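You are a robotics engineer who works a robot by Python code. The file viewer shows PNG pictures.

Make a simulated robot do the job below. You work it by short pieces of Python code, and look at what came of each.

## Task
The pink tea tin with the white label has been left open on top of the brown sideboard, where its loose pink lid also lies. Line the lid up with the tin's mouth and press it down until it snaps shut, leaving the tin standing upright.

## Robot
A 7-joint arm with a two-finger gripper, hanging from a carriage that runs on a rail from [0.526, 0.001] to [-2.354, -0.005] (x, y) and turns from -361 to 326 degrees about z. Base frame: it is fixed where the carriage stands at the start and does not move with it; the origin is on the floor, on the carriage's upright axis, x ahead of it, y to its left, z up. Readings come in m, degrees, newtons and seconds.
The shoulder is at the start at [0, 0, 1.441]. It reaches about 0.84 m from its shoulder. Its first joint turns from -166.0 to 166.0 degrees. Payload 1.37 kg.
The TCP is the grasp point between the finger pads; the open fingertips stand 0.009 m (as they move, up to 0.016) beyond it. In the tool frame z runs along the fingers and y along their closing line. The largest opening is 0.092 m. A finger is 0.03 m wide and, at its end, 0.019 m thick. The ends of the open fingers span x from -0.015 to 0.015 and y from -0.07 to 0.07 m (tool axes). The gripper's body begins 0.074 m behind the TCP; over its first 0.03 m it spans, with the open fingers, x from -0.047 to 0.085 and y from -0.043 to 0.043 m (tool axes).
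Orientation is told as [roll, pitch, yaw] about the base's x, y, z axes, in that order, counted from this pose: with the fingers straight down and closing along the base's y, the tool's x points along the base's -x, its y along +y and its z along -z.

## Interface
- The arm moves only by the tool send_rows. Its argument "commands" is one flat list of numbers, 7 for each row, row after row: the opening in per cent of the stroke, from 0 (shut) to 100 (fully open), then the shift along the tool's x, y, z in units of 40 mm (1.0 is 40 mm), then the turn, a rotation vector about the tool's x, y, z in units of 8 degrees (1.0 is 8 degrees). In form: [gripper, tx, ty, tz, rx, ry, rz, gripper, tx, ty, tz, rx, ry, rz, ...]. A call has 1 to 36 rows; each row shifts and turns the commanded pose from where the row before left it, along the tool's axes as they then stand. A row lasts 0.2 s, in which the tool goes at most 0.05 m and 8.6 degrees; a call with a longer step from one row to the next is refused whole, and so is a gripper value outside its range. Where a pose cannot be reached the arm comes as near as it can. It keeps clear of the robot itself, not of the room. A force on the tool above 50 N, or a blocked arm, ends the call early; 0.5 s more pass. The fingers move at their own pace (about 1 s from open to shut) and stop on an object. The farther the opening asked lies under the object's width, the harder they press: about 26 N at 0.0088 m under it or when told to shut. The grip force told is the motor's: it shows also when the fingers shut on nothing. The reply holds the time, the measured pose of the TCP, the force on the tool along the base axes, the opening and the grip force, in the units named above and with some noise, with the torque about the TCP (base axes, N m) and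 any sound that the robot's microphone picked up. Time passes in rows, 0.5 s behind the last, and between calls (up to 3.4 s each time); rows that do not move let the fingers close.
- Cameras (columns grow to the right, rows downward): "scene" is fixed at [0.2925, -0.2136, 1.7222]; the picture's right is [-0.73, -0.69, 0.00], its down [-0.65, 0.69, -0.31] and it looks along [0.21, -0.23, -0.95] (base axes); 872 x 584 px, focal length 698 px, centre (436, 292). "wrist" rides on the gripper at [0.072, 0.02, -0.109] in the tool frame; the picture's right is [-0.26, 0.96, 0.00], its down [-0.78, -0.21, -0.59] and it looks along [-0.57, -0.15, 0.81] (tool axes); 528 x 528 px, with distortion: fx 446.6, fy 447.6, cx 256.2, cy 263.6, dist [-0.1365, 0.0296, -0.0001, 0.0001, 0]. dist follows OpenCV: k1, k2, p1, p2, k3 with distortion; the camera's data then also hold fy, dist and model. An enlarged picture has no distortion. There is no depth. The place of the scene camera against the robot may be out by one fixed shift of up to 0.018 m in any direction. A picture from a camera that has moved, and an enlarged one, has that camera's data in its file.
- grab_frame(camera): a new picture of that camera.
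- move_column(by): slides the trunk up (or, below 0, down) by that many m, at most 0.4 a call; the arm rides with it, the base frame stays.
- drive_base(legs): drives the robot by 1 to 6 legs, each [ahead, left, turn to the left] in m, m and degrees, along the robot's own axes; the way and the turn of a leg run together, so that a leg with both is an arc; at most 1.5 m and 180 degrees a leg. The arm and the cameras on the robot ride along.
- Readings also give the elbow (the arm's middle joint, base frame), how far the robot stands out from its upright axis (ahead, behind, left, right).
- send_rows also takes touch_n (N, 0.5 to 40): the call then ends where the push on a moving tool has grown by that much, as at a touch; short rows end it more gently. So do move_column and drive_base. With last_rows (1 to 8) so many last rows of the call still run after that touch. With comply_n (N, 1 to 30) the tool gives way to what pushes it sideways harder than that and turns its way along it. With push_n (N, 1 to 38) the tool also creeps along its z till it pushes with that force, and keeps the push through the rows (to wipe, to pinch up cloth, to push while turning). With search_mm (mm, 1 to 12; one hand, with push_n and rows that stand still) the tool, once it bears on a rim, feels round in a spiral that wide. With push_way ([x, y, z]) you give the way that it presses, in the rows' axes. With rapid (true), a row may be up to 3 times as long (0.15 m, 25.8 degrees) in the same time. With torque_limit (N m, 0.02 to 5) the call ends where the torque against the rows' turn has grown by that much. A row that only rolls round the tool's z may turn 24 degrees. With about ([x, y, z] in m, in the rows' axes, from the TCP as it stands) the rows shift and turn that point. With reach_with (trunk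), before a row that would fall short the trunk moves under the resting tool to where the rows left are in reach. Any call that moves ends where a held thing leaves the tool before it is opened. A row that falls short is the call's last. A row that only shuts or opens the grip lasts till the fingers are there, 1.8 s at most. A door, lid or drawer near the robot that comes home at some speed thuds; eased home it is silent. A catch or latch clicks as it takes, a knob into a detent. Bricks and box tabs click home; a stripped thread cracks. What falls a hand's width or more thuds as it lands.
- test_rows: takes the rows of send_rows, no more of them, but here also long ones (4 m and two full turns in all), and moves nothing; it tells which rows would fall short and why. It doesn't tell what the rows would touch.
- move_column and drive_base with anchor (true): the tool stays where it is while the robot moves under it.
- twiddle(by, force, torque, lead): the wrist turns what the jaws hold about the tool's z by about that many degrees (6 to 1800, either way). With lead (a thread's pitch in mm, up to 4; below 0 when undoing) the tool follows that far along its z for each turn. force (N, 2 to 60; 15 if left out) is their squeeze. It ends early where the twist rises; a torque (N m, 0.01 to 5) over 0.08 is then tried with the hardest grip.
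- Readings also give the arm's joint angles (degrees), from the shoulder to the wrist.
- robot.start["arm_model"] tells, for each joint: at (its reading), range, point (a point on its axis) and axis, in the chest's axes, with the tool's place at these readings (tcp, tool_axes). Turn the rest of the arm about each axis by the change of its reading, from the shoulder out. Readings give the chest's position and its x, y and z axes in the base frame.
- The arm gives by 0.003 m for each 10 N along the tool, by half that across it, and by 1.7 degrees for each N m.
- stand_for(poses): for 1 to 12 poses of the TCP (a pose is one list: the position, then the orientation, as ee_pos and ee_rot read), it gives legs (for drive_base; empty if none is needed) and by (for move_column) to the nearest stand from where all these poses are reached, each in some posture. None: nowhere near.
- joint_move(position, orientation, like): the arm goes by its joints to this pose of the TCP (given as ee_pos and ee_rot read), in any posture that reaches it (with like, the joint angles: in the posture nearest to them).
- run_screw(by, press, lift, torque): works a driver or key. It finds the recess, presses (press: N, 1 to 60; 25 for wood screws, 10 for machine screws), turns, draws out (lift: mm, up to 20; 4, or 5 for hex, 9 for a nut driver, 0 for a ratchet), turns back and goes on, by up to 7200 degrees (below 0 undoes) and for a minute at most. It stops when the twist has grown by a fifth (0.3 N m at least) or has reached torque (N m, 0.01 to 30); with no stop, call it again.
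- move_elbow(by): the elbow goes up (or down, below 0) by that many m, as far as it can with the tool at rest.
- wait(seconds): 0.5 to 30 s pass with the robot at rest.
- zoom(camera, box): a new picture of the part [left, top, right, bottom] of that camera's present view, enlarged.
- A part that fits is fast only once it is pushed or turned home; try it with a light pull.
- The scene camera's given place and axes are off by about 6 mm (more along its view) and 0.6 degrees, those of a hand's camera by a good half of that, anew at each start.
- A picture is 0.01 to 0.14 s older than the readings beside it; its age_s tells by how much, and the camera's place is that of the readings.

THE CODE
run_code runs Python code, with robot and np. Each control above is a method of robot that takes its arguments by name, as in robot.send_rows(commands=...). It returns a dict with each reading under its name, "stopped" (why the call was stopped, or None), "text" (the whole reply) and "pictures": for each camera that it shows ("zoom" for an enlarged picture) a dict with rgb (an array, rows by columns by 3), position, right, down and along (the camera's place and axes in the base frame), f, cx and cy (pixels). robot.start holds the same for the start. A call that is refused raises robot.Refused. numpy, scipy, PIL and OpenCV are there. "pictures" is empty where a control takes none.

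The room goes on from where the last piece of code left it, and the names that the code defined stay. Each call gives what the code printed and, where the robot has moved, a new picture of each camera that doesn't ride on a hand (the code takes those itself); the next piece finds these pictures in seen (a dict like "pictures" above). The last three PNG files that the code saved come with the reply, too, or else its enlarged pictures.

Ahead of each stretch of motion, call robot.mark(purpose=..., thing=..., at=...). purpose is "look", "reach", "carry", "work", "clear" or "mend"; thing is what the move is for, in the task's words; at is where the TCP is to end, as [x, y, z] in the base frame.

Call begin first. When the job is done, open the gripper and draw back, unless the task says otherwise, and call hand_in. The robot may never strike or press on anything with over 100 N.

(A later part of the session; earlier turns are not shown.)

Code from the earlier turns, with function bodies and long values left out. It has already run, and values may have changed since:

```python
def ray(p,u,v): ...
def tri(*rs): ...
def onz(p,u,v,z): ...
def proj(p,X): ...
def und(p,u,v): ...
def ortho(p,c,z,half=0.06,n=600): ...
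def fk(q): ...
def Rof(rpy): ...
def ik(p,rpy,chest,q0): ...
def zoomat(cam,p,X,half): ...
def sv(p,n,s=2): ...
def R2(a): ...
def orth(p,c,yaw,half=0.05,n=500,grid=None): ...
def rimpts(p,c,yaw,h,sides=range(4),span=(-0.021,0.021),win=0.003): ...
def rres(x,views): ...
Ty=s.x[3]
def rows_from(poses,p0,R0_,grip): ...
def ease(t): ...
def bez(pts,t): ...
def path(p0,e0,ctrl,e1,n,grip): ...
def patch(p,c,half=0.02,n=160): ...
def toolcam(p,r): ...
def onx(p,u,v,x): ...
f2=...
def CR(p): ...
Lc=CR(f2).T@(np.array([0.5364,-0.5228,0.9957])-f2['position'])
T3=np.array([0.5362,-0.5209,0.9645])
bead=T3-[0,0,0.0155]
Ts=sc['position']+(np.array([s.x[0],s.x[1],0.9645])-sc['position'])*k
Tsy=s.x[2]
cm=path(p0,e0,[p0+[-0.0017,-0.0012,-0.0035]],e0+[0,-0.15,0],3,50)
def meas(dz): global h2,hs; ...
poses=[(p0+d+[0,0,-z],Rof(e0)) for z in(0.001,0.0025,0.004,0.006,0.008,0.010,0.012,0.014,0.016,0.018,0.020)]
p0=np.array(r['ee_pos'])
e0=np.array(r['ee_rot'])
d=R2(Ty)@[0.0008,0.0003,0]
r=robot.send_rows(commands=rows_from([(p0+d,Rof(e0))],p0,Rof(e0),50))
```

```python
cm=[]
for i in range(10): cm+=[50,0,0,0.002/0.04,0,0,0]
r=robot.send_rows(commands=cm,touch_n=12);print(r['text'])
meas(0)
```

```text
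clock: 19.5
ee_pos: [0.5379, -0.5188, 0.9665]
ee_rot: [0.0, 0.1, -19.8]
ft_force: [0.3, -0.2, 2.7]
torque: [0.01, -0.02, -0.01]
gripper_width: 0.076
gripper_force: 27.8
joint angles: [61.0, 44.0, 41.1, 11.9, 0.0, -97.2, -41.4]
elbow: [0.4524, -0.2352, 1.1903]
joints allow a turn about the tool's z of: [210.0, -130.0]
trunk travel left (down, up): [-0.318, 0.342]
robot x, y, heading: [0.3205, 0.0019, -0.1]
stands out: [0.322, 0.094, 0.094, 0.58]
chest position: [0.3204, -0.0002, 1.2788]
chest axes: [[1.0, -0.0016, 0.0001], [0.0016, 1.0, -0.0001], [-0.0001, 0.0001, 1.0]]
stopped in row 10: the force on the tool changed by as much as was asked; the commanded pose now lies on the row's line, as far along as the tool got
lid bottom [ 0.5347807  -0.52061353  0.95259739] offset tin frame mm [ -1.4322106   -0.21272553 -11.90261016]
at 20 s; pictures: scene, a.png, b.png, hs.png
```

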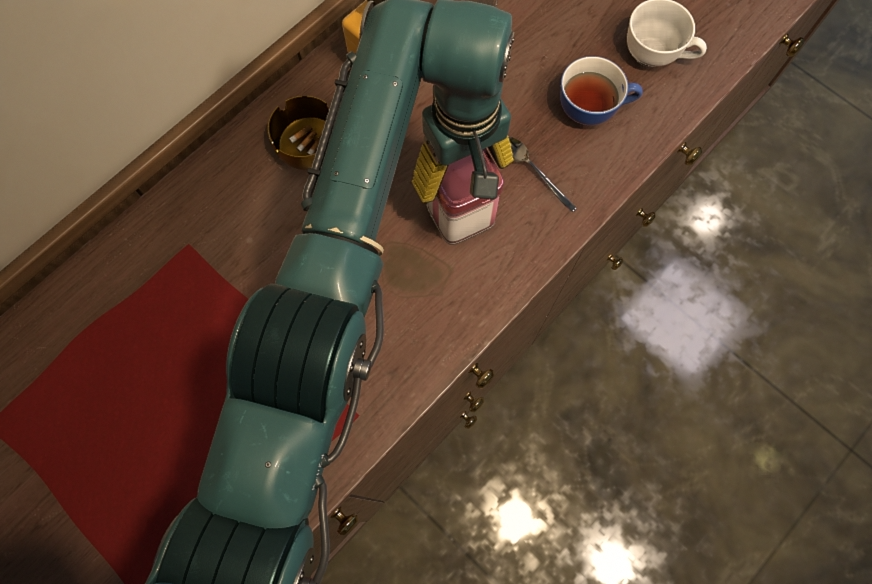

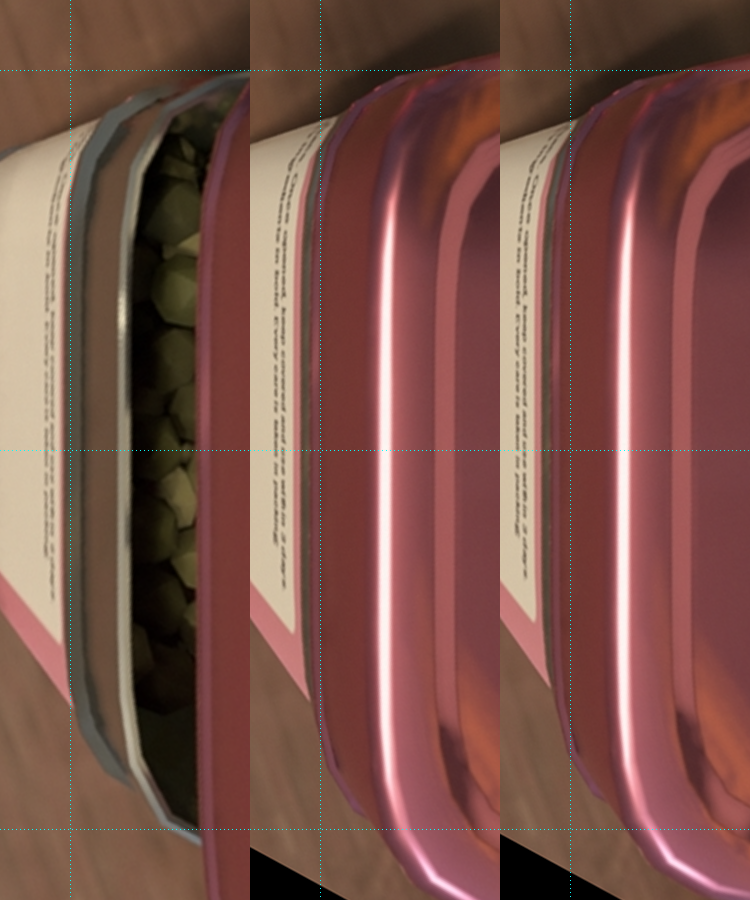

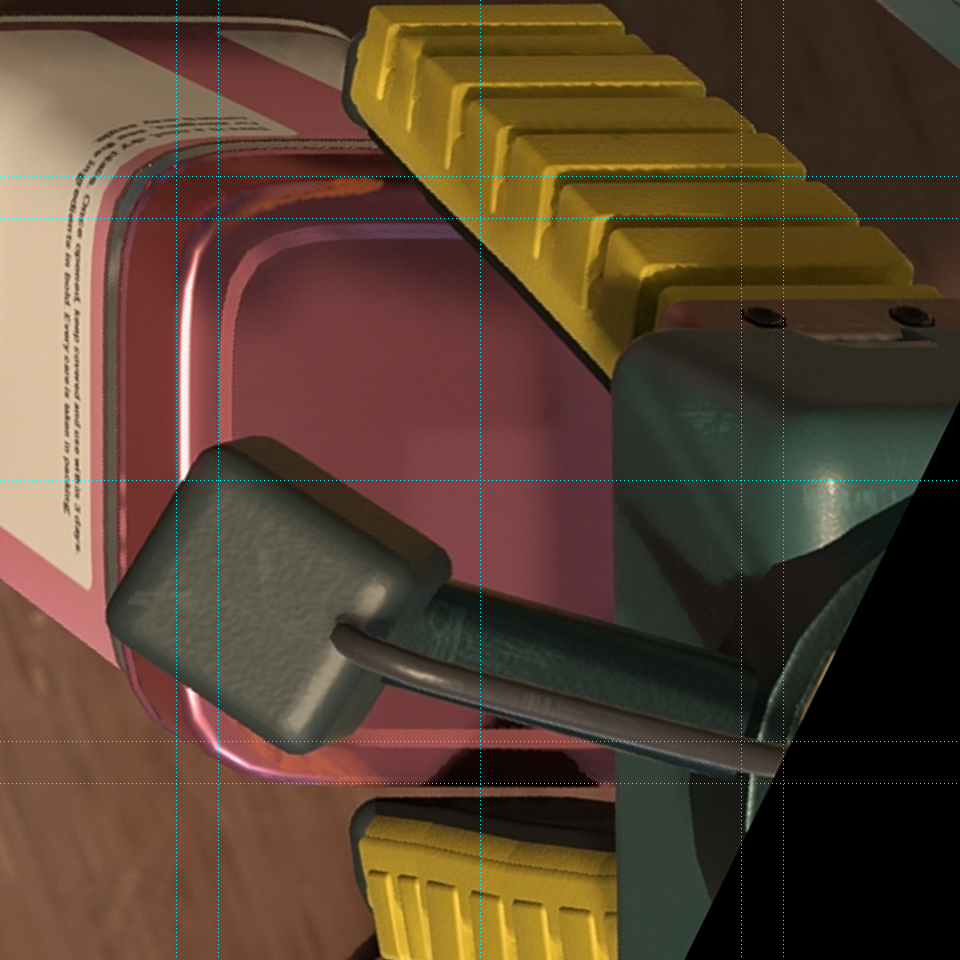

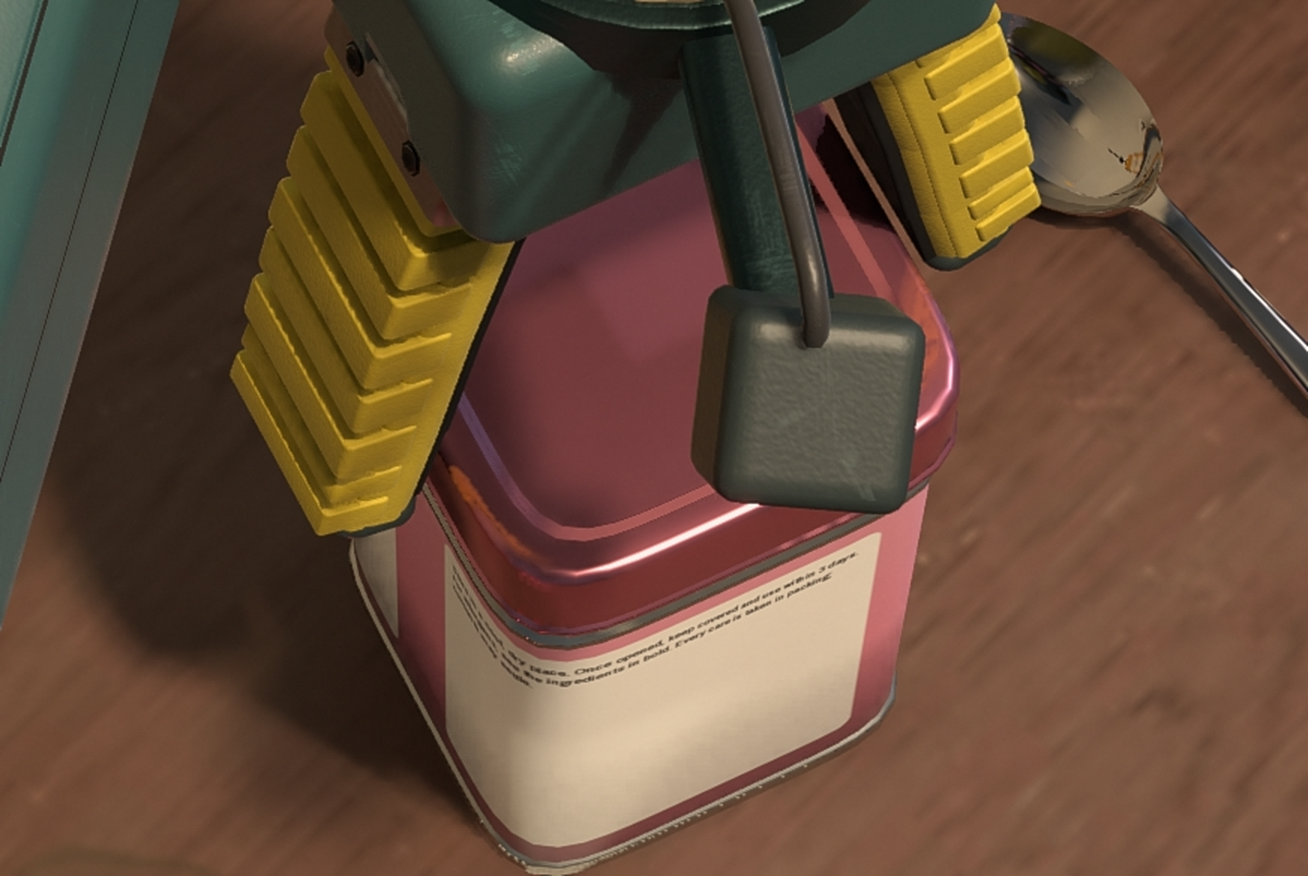

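```python
hs_prev,h2_prev=hs,h2
robot.mark(purpose='work',thing='pink lid',at=[0.538,-0.5185,0.965])
r=robot.send_rows(commands=[50,0,0,0,0,0,0]*7,push_n=30);print(r['text'])
meas(0)
sv(h2,'h2')
```

```text
clock: 21.4
ee_pos: [0.5399, -0.5206, 0.9466]
ee_rot: [-0.3, -0.4, -19.8]
ft_force: [0.2, 5.7, 18.0]
mean force: [-0.29, 4.96, 15.17]
torque: [0.08, -0.05, -0.03]
gripper_width: 0.0847
gripper_force: 21.0
joint angles: [61.0, 43.3, 39.2, 12.3, 0.0, -94.3, -41.3]
elbow: [0.4477, -0.2323, 1.1791]
joints allow a turn about the tool's z of: [210.0, -130.0]
trunk travel left (down, up): [-0.318, 0.342]
robot x, y, heading: [0.3205, 0.0019, -0.1]
stands out: [0.323, 0.094, 0.094, 0.581]
chest position: [0.3208, -0.0003, 1.2789]
chest axes: [[1.0, -0.0015, 0.0005], [0.0015, 1.0, -0.0002], [-0.0005, 0.0002, 1.0]]
heard: snap
lid bottom [ 0.53648651 -0.52229471  0.93244192] offset tin frame mm [  0.74327145  -1.21443263 -32.05807629]
at 21 s; pictures: scene, b.png, hs.png, h2.png
```

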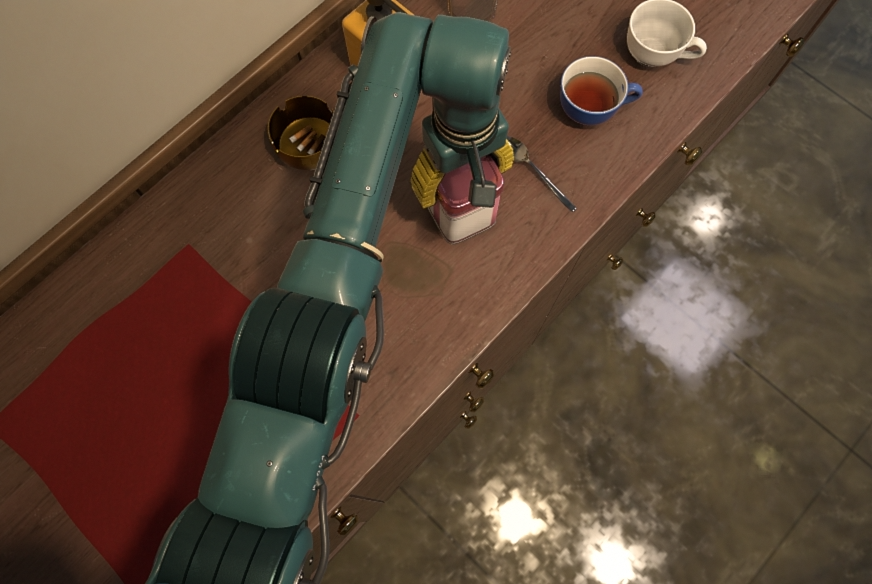

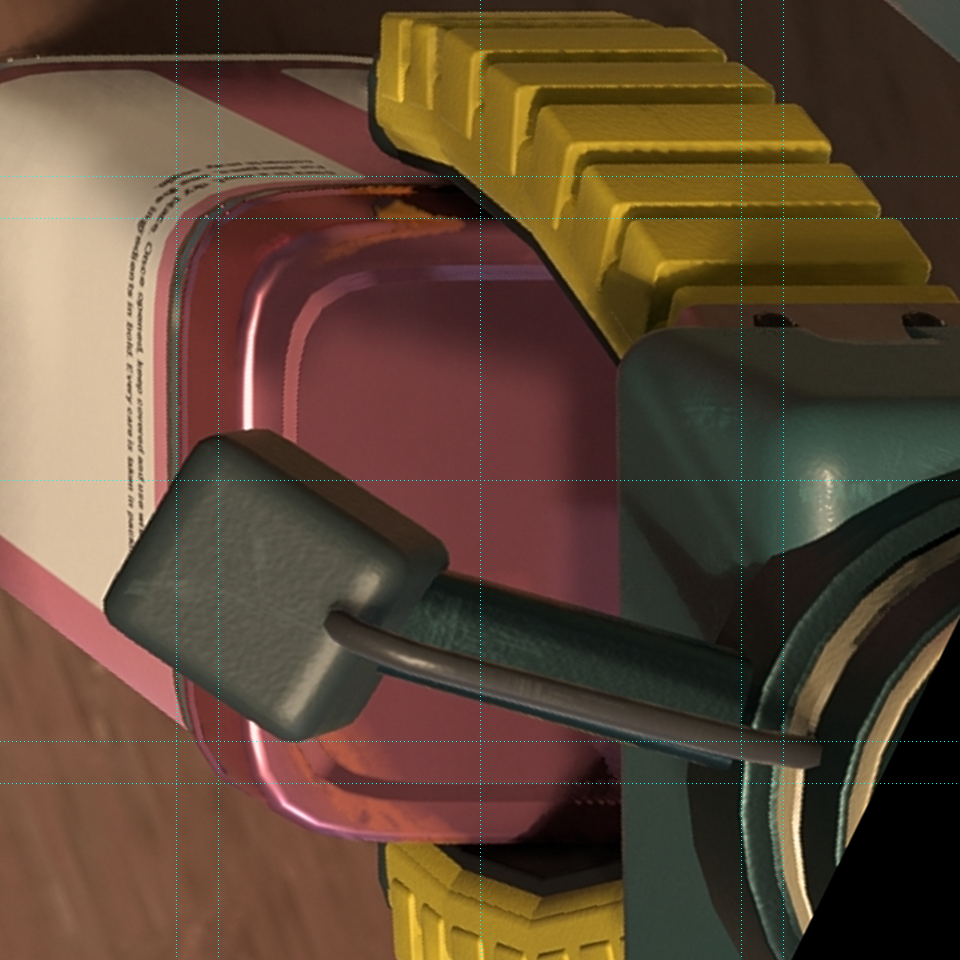

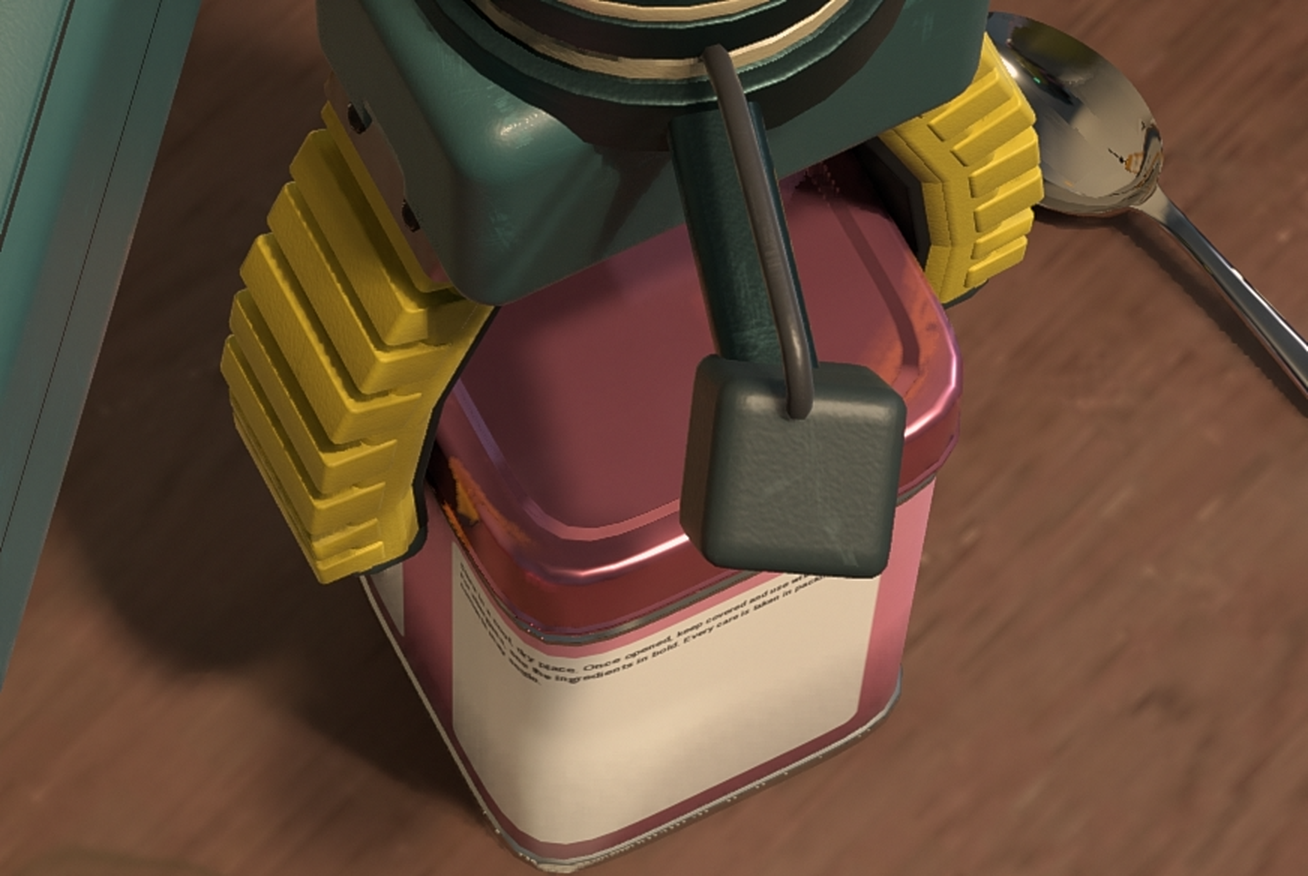

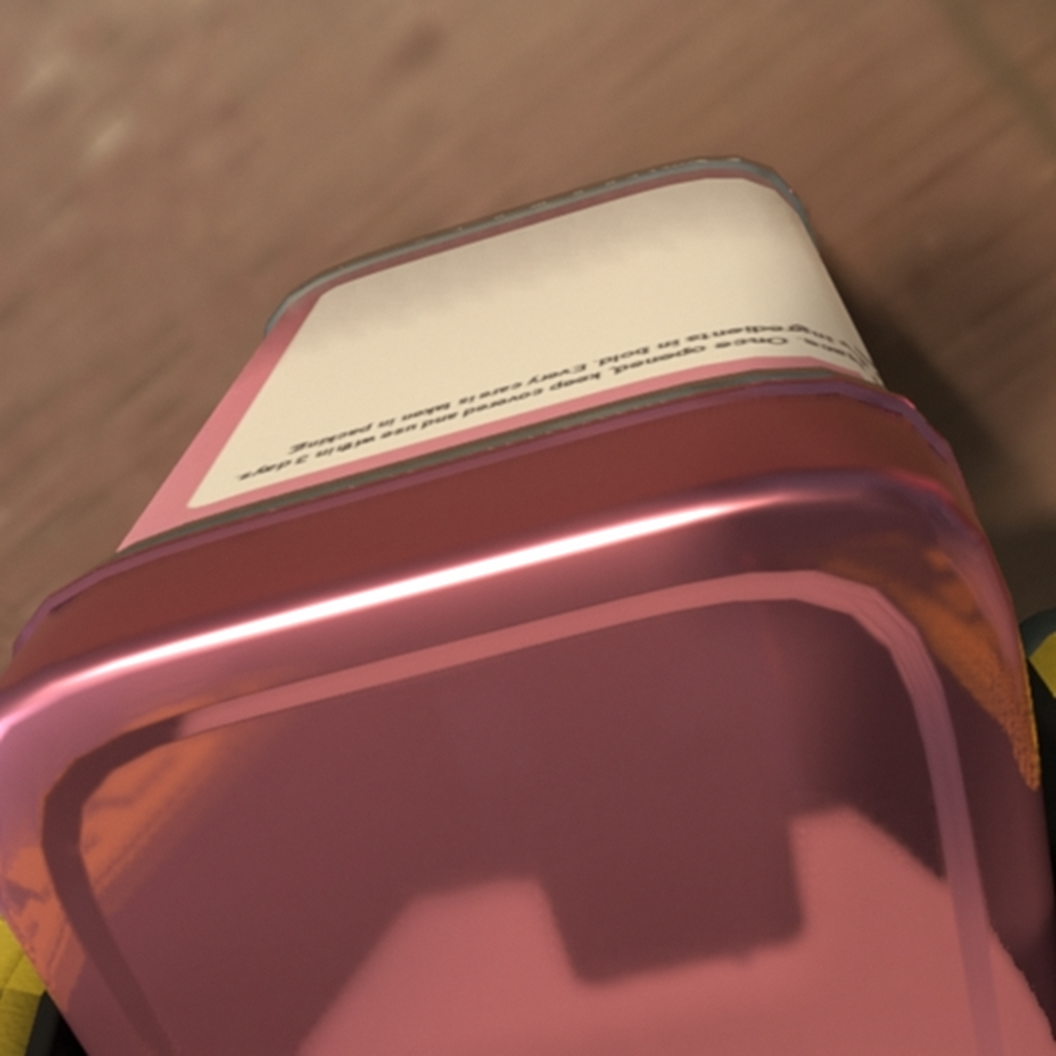

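```python
hs_snap=hs
robot.mark(purpose='work',thing='pink lid',at=[0.539,-0.520,0.953])
cm=[]
for dz in(0.003,0.004,0.003): cm+=[50,0,0,-dz/0.04,0,0,0]
cm+=[50,0,0,0,0,0,0]*2
r=robot.send_rows(commands=cm);print(r['text'])
hs=robot.zoom(camera='scene',box=[410,135,520,245])['pictures']['zoom']
h2=robot.zoom(camera='wrist',box=[85,0,385,300])['pictures']['zoom']
sv(hs,'hs',1.5);sv(h2,'h2')
```

```text
clock: 22.5
ee_pos: [0.5391, -0.5181, 0.9468]
ee_rot: [-0.2, -0.2, -19.8]
ft_force: [-0.5, -1.3, 1.7]
mean force: [0.75, -0.37, 2.3]
torque: [-0.1, -0.09, 0.03]
gripper_width: 0.0851
gripper_force: 20.9
joint angles: [61.0, 42.6, 38.6, 14.6, -0.1, -95.5, -41.3]
elbow: [0.4514, -0.2329, 1.1797]
joints allow a turn about the tool's z of: [210.0, -130.0]
trunk travel left (down, up): [-0.318, 0.342]
robot x, y, heading: [0.3205, 0.0019, -0.1]
stands out: [0.322, 0.094, 0.094, 0.58]
chest position: [0.3205, -0.0005, 1.2789]
chest axes: [[1.0, -0.0016, 0.0002], [0.0016, 1.0, -0.0003], [-0.0002, 0.0003, 1.0]]
at 23 s; pictures: scene, hs.png, h2.png
```

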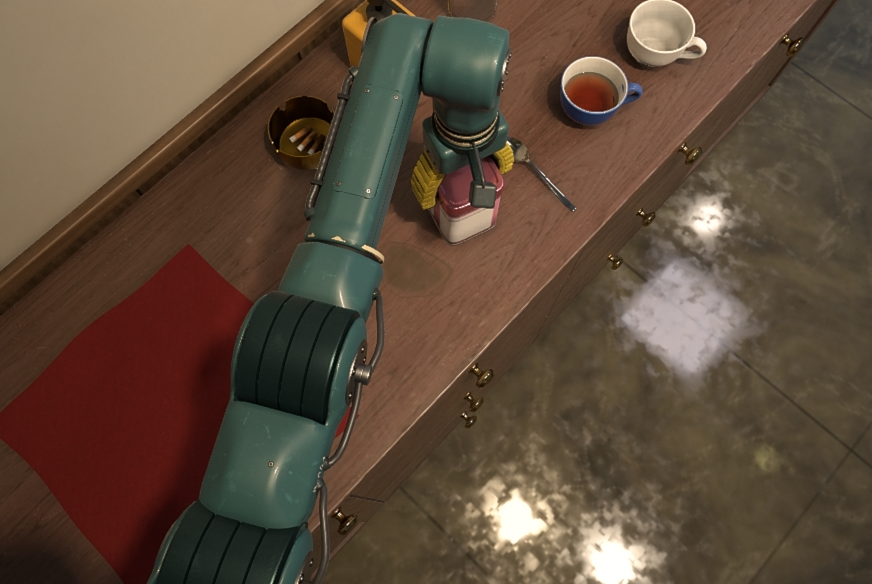

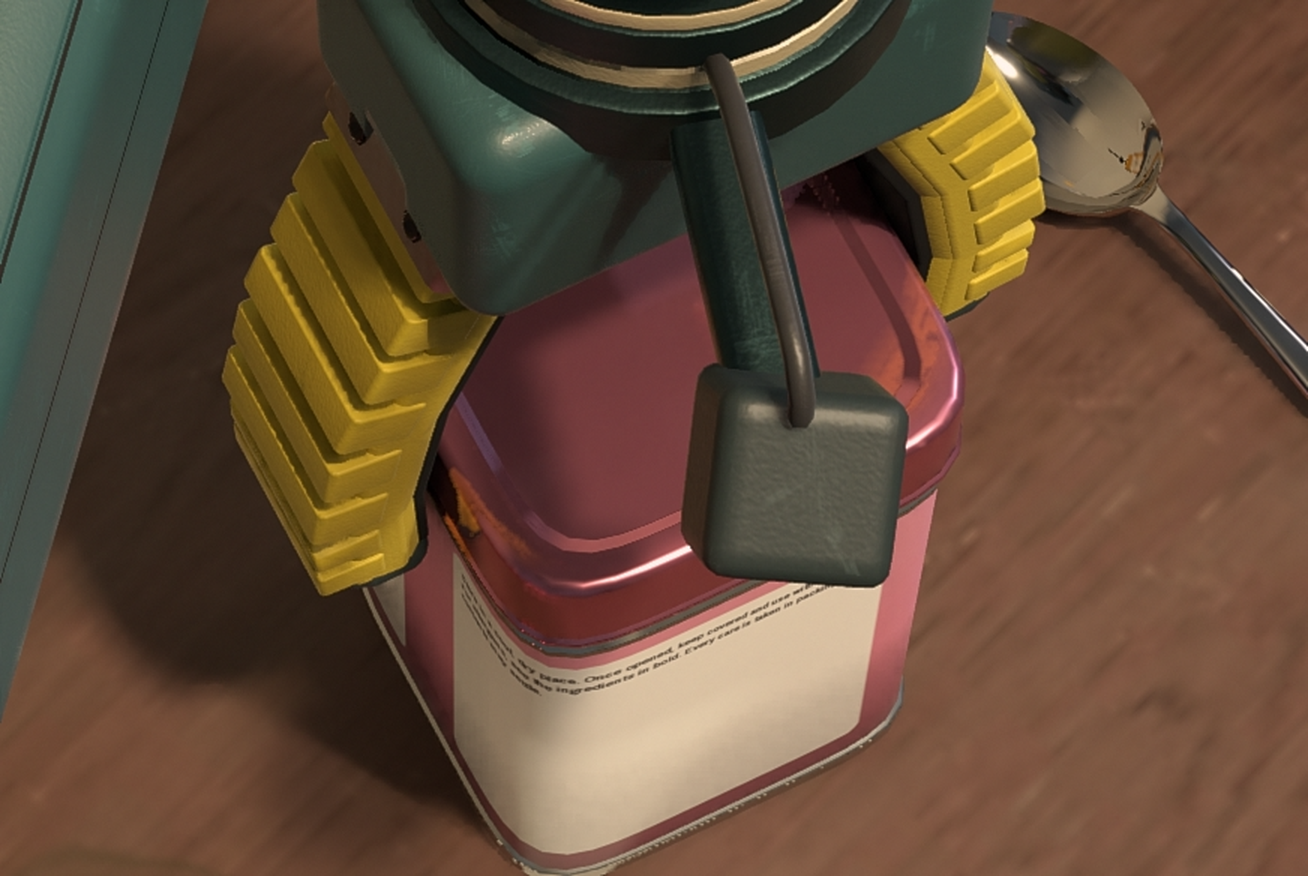

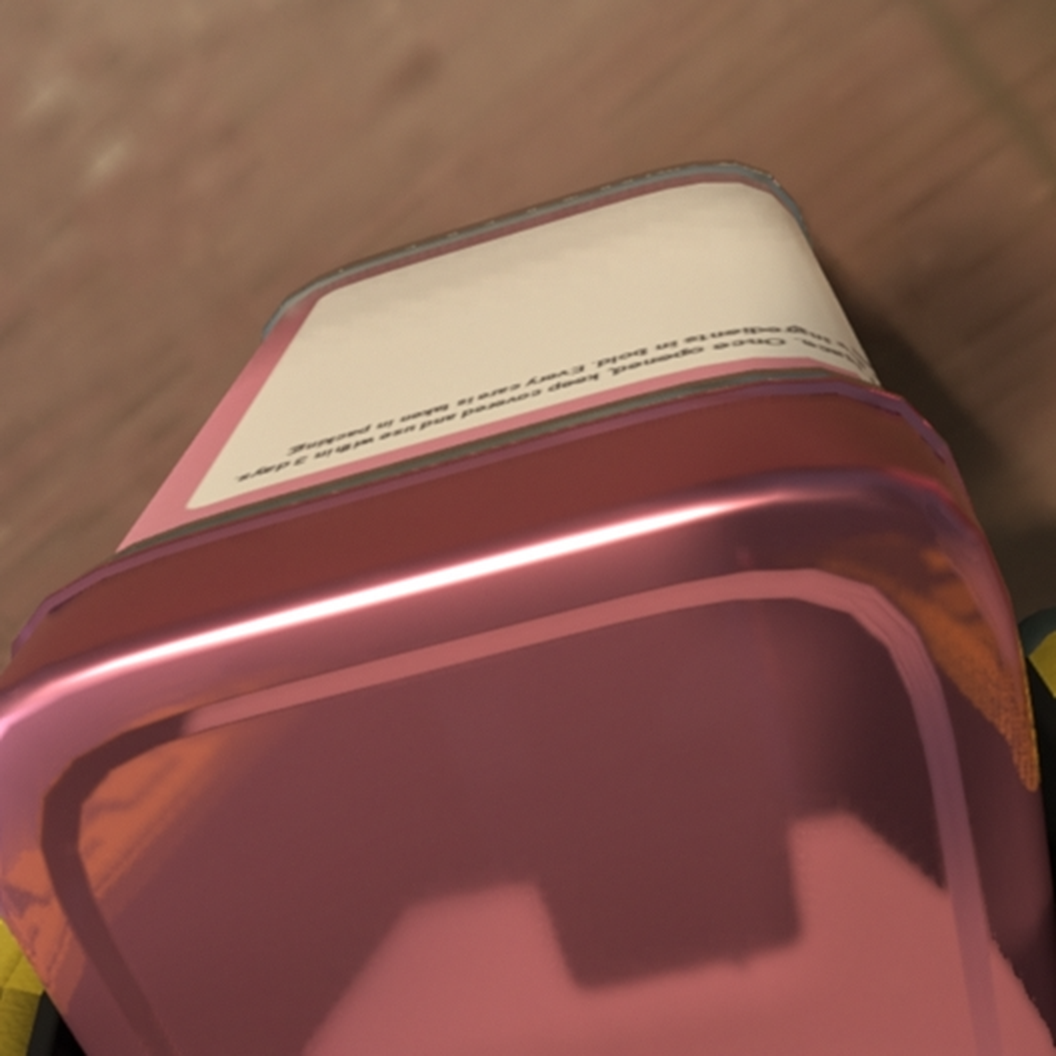

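```python
cm=[]
for dz in(0.003,0.003): cm+=[50,0,0,-dz/0.04,0,0,0]
cm+=[50,0,0,0,0,0,0]*3
r=robot.send_rows(commands=cm);print(r['text'])
hs=robot.zoom(camera='scene',box=[410,135,520,245])['pictures']['zoom']
h2=robot.zoom(camera='wrist',box=[85,0,385,300])['pictures']['zoom']
sv(hs,'hs',1.5);sv(h2,'h2');sv(robot.grab_frame(camera='wrist')['pictures']['wrist'],'w',2)
```

```text
clock: 23.6
ee_pos: [0.5383, -0.5179, 0.9514]
ee_rot: [0.0, 0.0, -19.7]
ft_force: [-0.1, 0.0, -3.2]
mean force: [0.1, -0.13, -2.64]
torque: [0.01, -0.03, 0.02]
gripper_width: 0.0851
gripper_force: 21.4
joint angles: [61.1, 42.9, 38.8, 14.5, -0.1, -96.1, -41.4]
elbow: [0.4457, -0.2329, 1.1757]
joints allow a turn about the tool's z of: [210.0, -130.0]
trunk travel left (down, up): [-0.318, 0.342]
robot x, y, heading: [0.3205, 0.0019, -0.1]
stands out: [0.322, 0.094, 0.094, 0.579]
chest position: [0.3202, -0.0, 1.2789]
chest axes: [[1.0, -0.0016, -0.0001], [0.0016, 1.0, 0.0002], [0.0001, -0.0002, 1.0]]
at 24 s; pictures: scene, hs.png, h2.png, w.png
```

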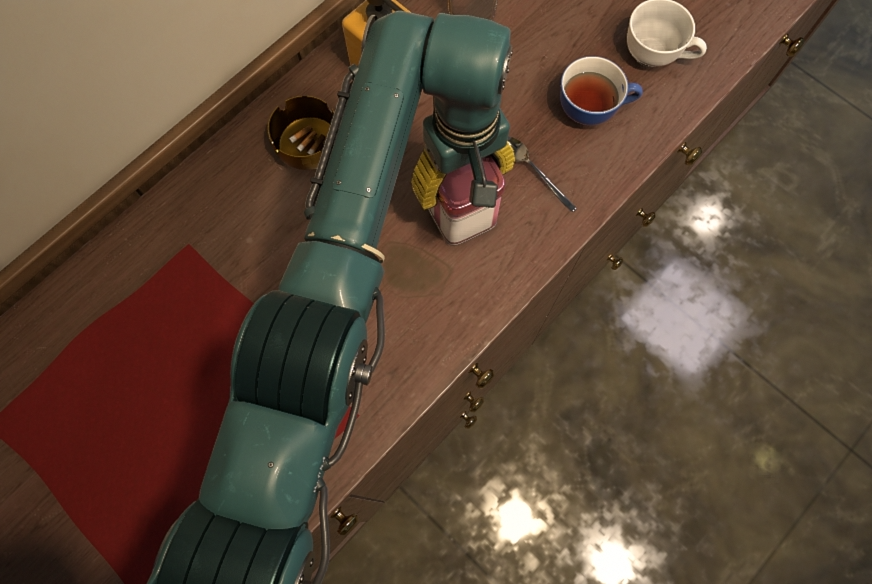

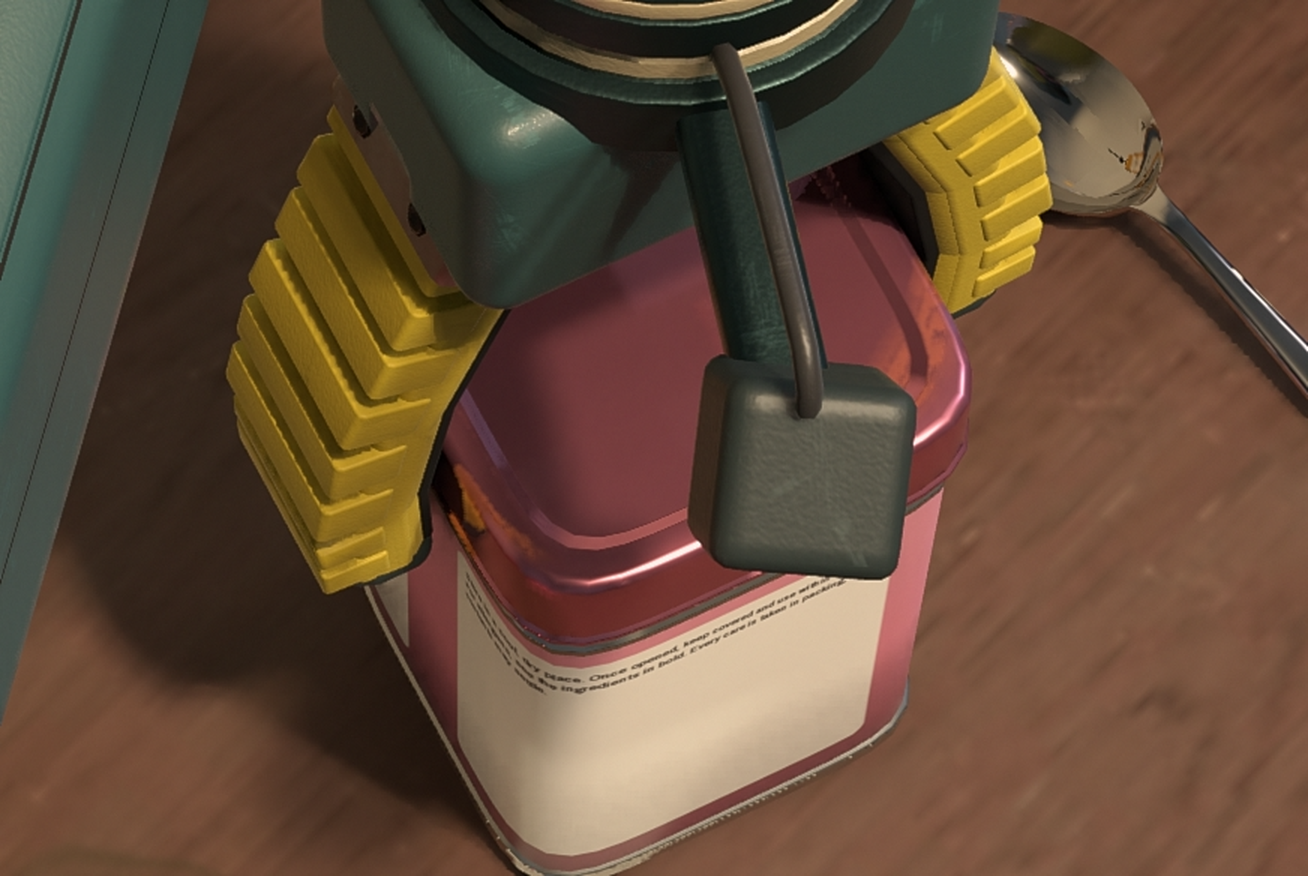

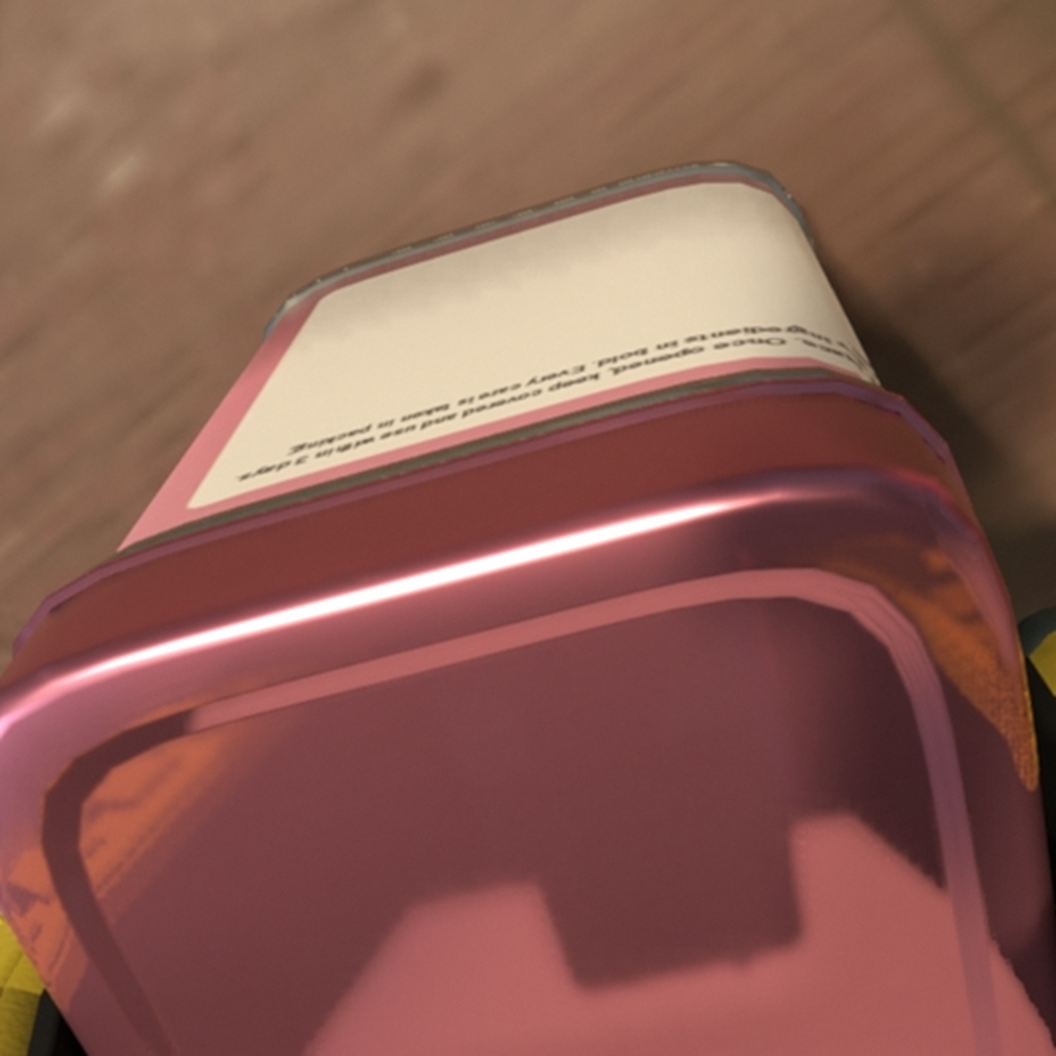

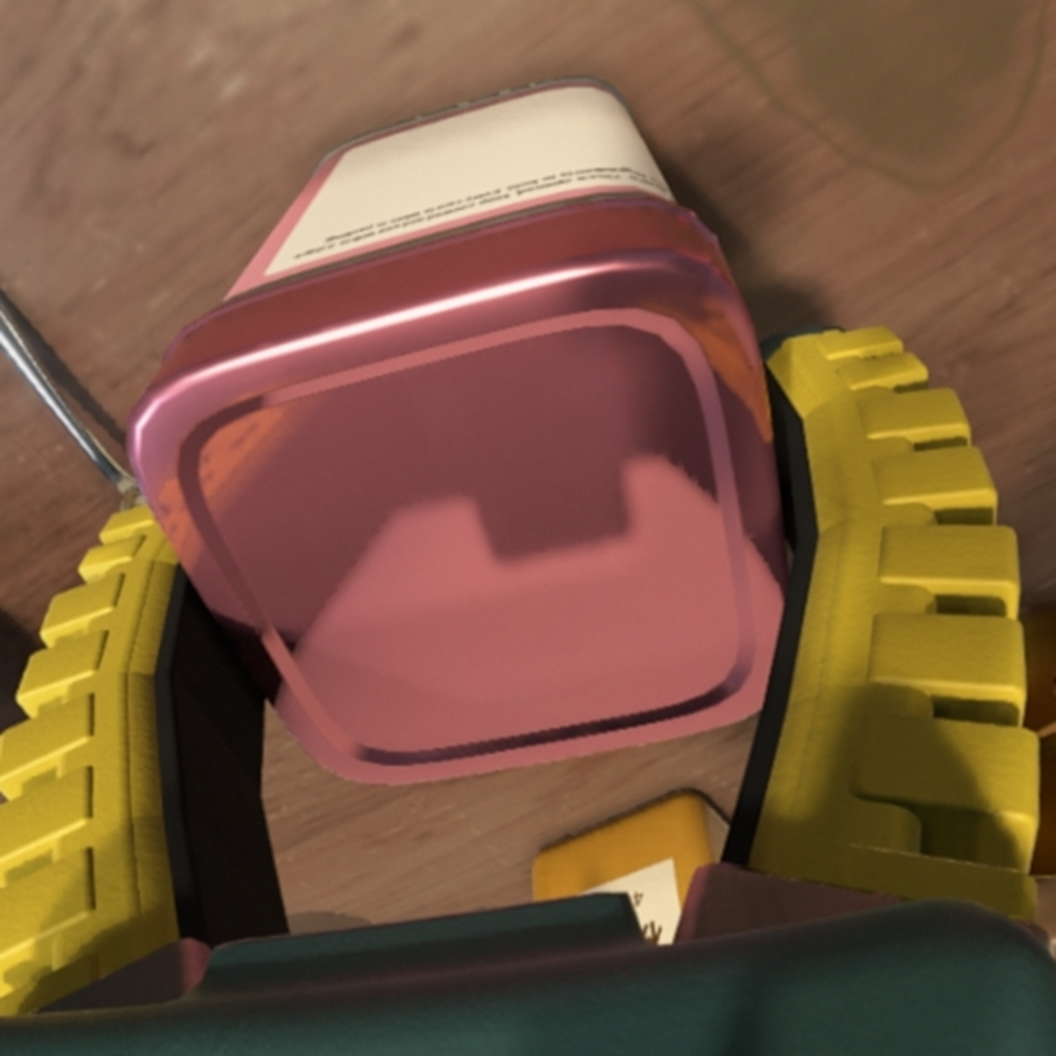

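```python
robot.mark(purpose='carry',thing='pink tea tin',at=[0.5383,-0.518,0.947])
cm=[50,0,0,0.0025/0.04,0,0,0, 50,0,0,0.002/0.04,0,0,0, 50,0,0,0.001/0.04,0,0,0]
r=robot.send_rows(commands=cm);print(r['text'])
if r['ft_force'][2]>-1.5 or r['ee_pos'][2]<0.9478:
    robot.mark(purpose='clear',thing='pink tea tin',at=[0.535,-0.49,1.09])
    r=robot.send_rows(commands=[100,0,0,0,0,0,0]*2);print(r['text'])
sv(robot.grab_frame(camera='wrist')['pictures']['wrist'],'w',2)
```

```text
clock: 24.5
ee_pos: [0.5382, -0.5186, 0.9475]
ee_rot: [-0.1, 0.0, -19.7]
ft_force: [-0.1, 0.6, 0.4]
torque: [-0.01, -0.02, 0.03]
gripper_width: 0.0851
gripper_force: 21.1
joint angles: [61.0, 43.2, 38.0, 14.4, -0.2, -95.5, -41.3]
elbow: [0.4495, -0.23, 1.1767]
joints allow a turn about the tool's z of: [210.0, -130.0]
trunk travel left (down, up): [-0.318, 0.342]
robot x, y, heading: [0.3205, 0.002, -0.1]
stands out: [0.322, 0.094, 0.094, 0.58]
chest position: [0.3203, -0.0001, 1.279]
chest axes: [[1.0, -0.0016, 0.0], [0.0016, 1.0, 0.0], [0.0, 0.0, 1.0]]
clock: 25.3
ee_pos: [0.5378, -0.5198, 0.9463]
ee_rot: [-0.1, -0.1, -19.7]
ft_force: [0.2, 0.2, -0.8]
mean force: [-0.05, 0.63, 0.54]
torque: [-0.04, -0.02, 0.05]
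gripper_width: 0.0921
gripper_force: 0.1
joint angles: [61.0, 43.1, 38.0, 14.4, -0.1, -95.4, -41.3]
elbow: [0.4497, -0.2341, 1.1761]
joints allow a turn about the tool's z of: [210.0, -130.0]
trunk travel left (down, up): [-0.318, 0.342]
robot x, y, heading: [0.3205, 0.0019, -0.1]
stands out: [0.322, 0.094, 0.094, 0.591]
chest position: [0.3203, -0.0001, 1.2789]
chest axes: [[1.0, -0.0016, 0.0], [0.0016, 1.0, 0.0], [0.0, 0.0, 1.0]]
at 25 s; pictures: scene, w.png
```

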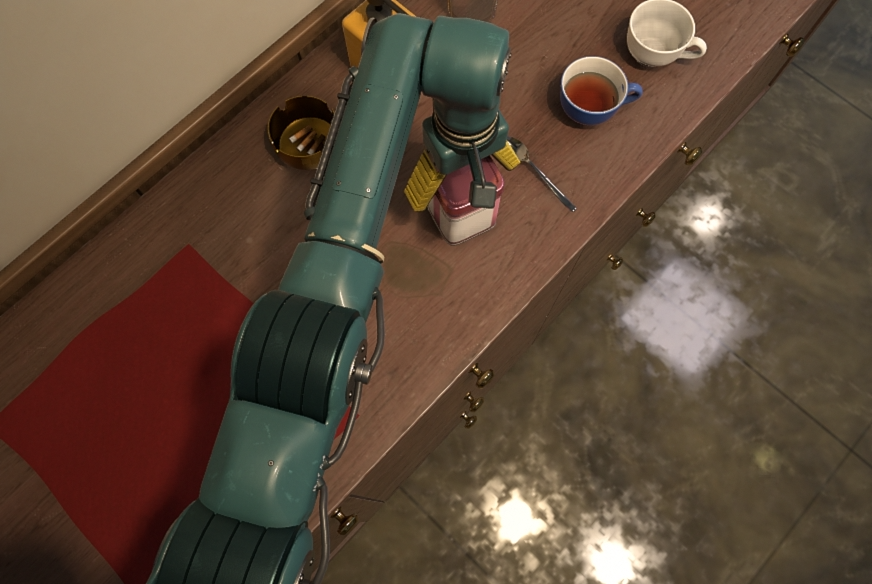

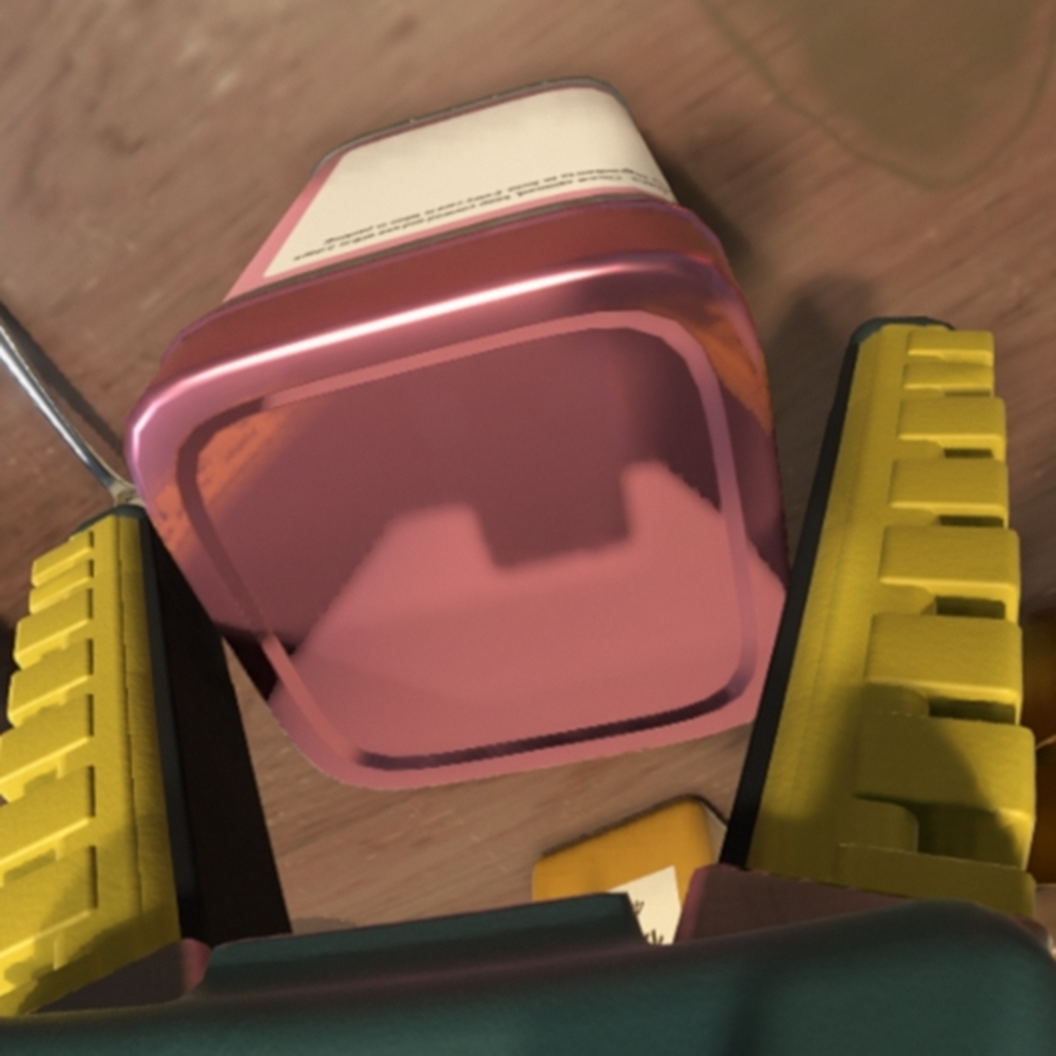

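```python
p0=np.array(r['ee_pos']);e0=np.array(r['ee_rot'])
tgt=[0.53,-0.51,1.10]
cm=path(p0,e0,[p0+[0,0,0.06],p0+[0,0,0.12],tgt],e0,7,100)
t=robot.test_rows(commands=cm);print(t['text'])
if 'every row' in t['text']:
    robot.mark(purpose='clear',thing='pink tea tin',at=tgt)
    r=robot.send_rows(commands=cm);print(r['text'])
    hs=robot.zoom(camera='scene',box=[400,130,520,250])['pictures']['zoom']
    sv(hs,'hs',1.5);sv(robot.grab_frame(camera='wrist')['pictures']['wrist'],'w',2)
```

```text
every row is in reach
clock: 27.2
ee_pos: [0.5295, -0.5085, 1.1003]
ee_rot: [-0.1, -0.1, -19.7]
ft_force: [-0.4, -0.7, 0.8]
torque: [0.0, -0.02, 0.03]
gripper_width: 0.0921
gripper_force: 0.1
joint angles: [61.3, 49.8, 48.7, 16.1, -0.1, -114.4, -41.6]
elbow: [0.4493, -0.2346, 1.2357]
joints allow a turn about the tool's z of: [210.0, -130.0]
trunk travel left (down, up): [-0.318, 0.342]
robot x, y, heading: [0.3205, 0.0019, -0.1]
stands out: [0.322, 0.094, 0.094, 0.581]
chest position: [0.3204, 0.0018, 1.2766]
chest axes: [[1.0, -0.0016, 0.0], [0.0016, 1.0, 0.0001], [0.0, -0.0001, 1.0]]
at 27 s; pictures: scene, hs.png, w.png
```

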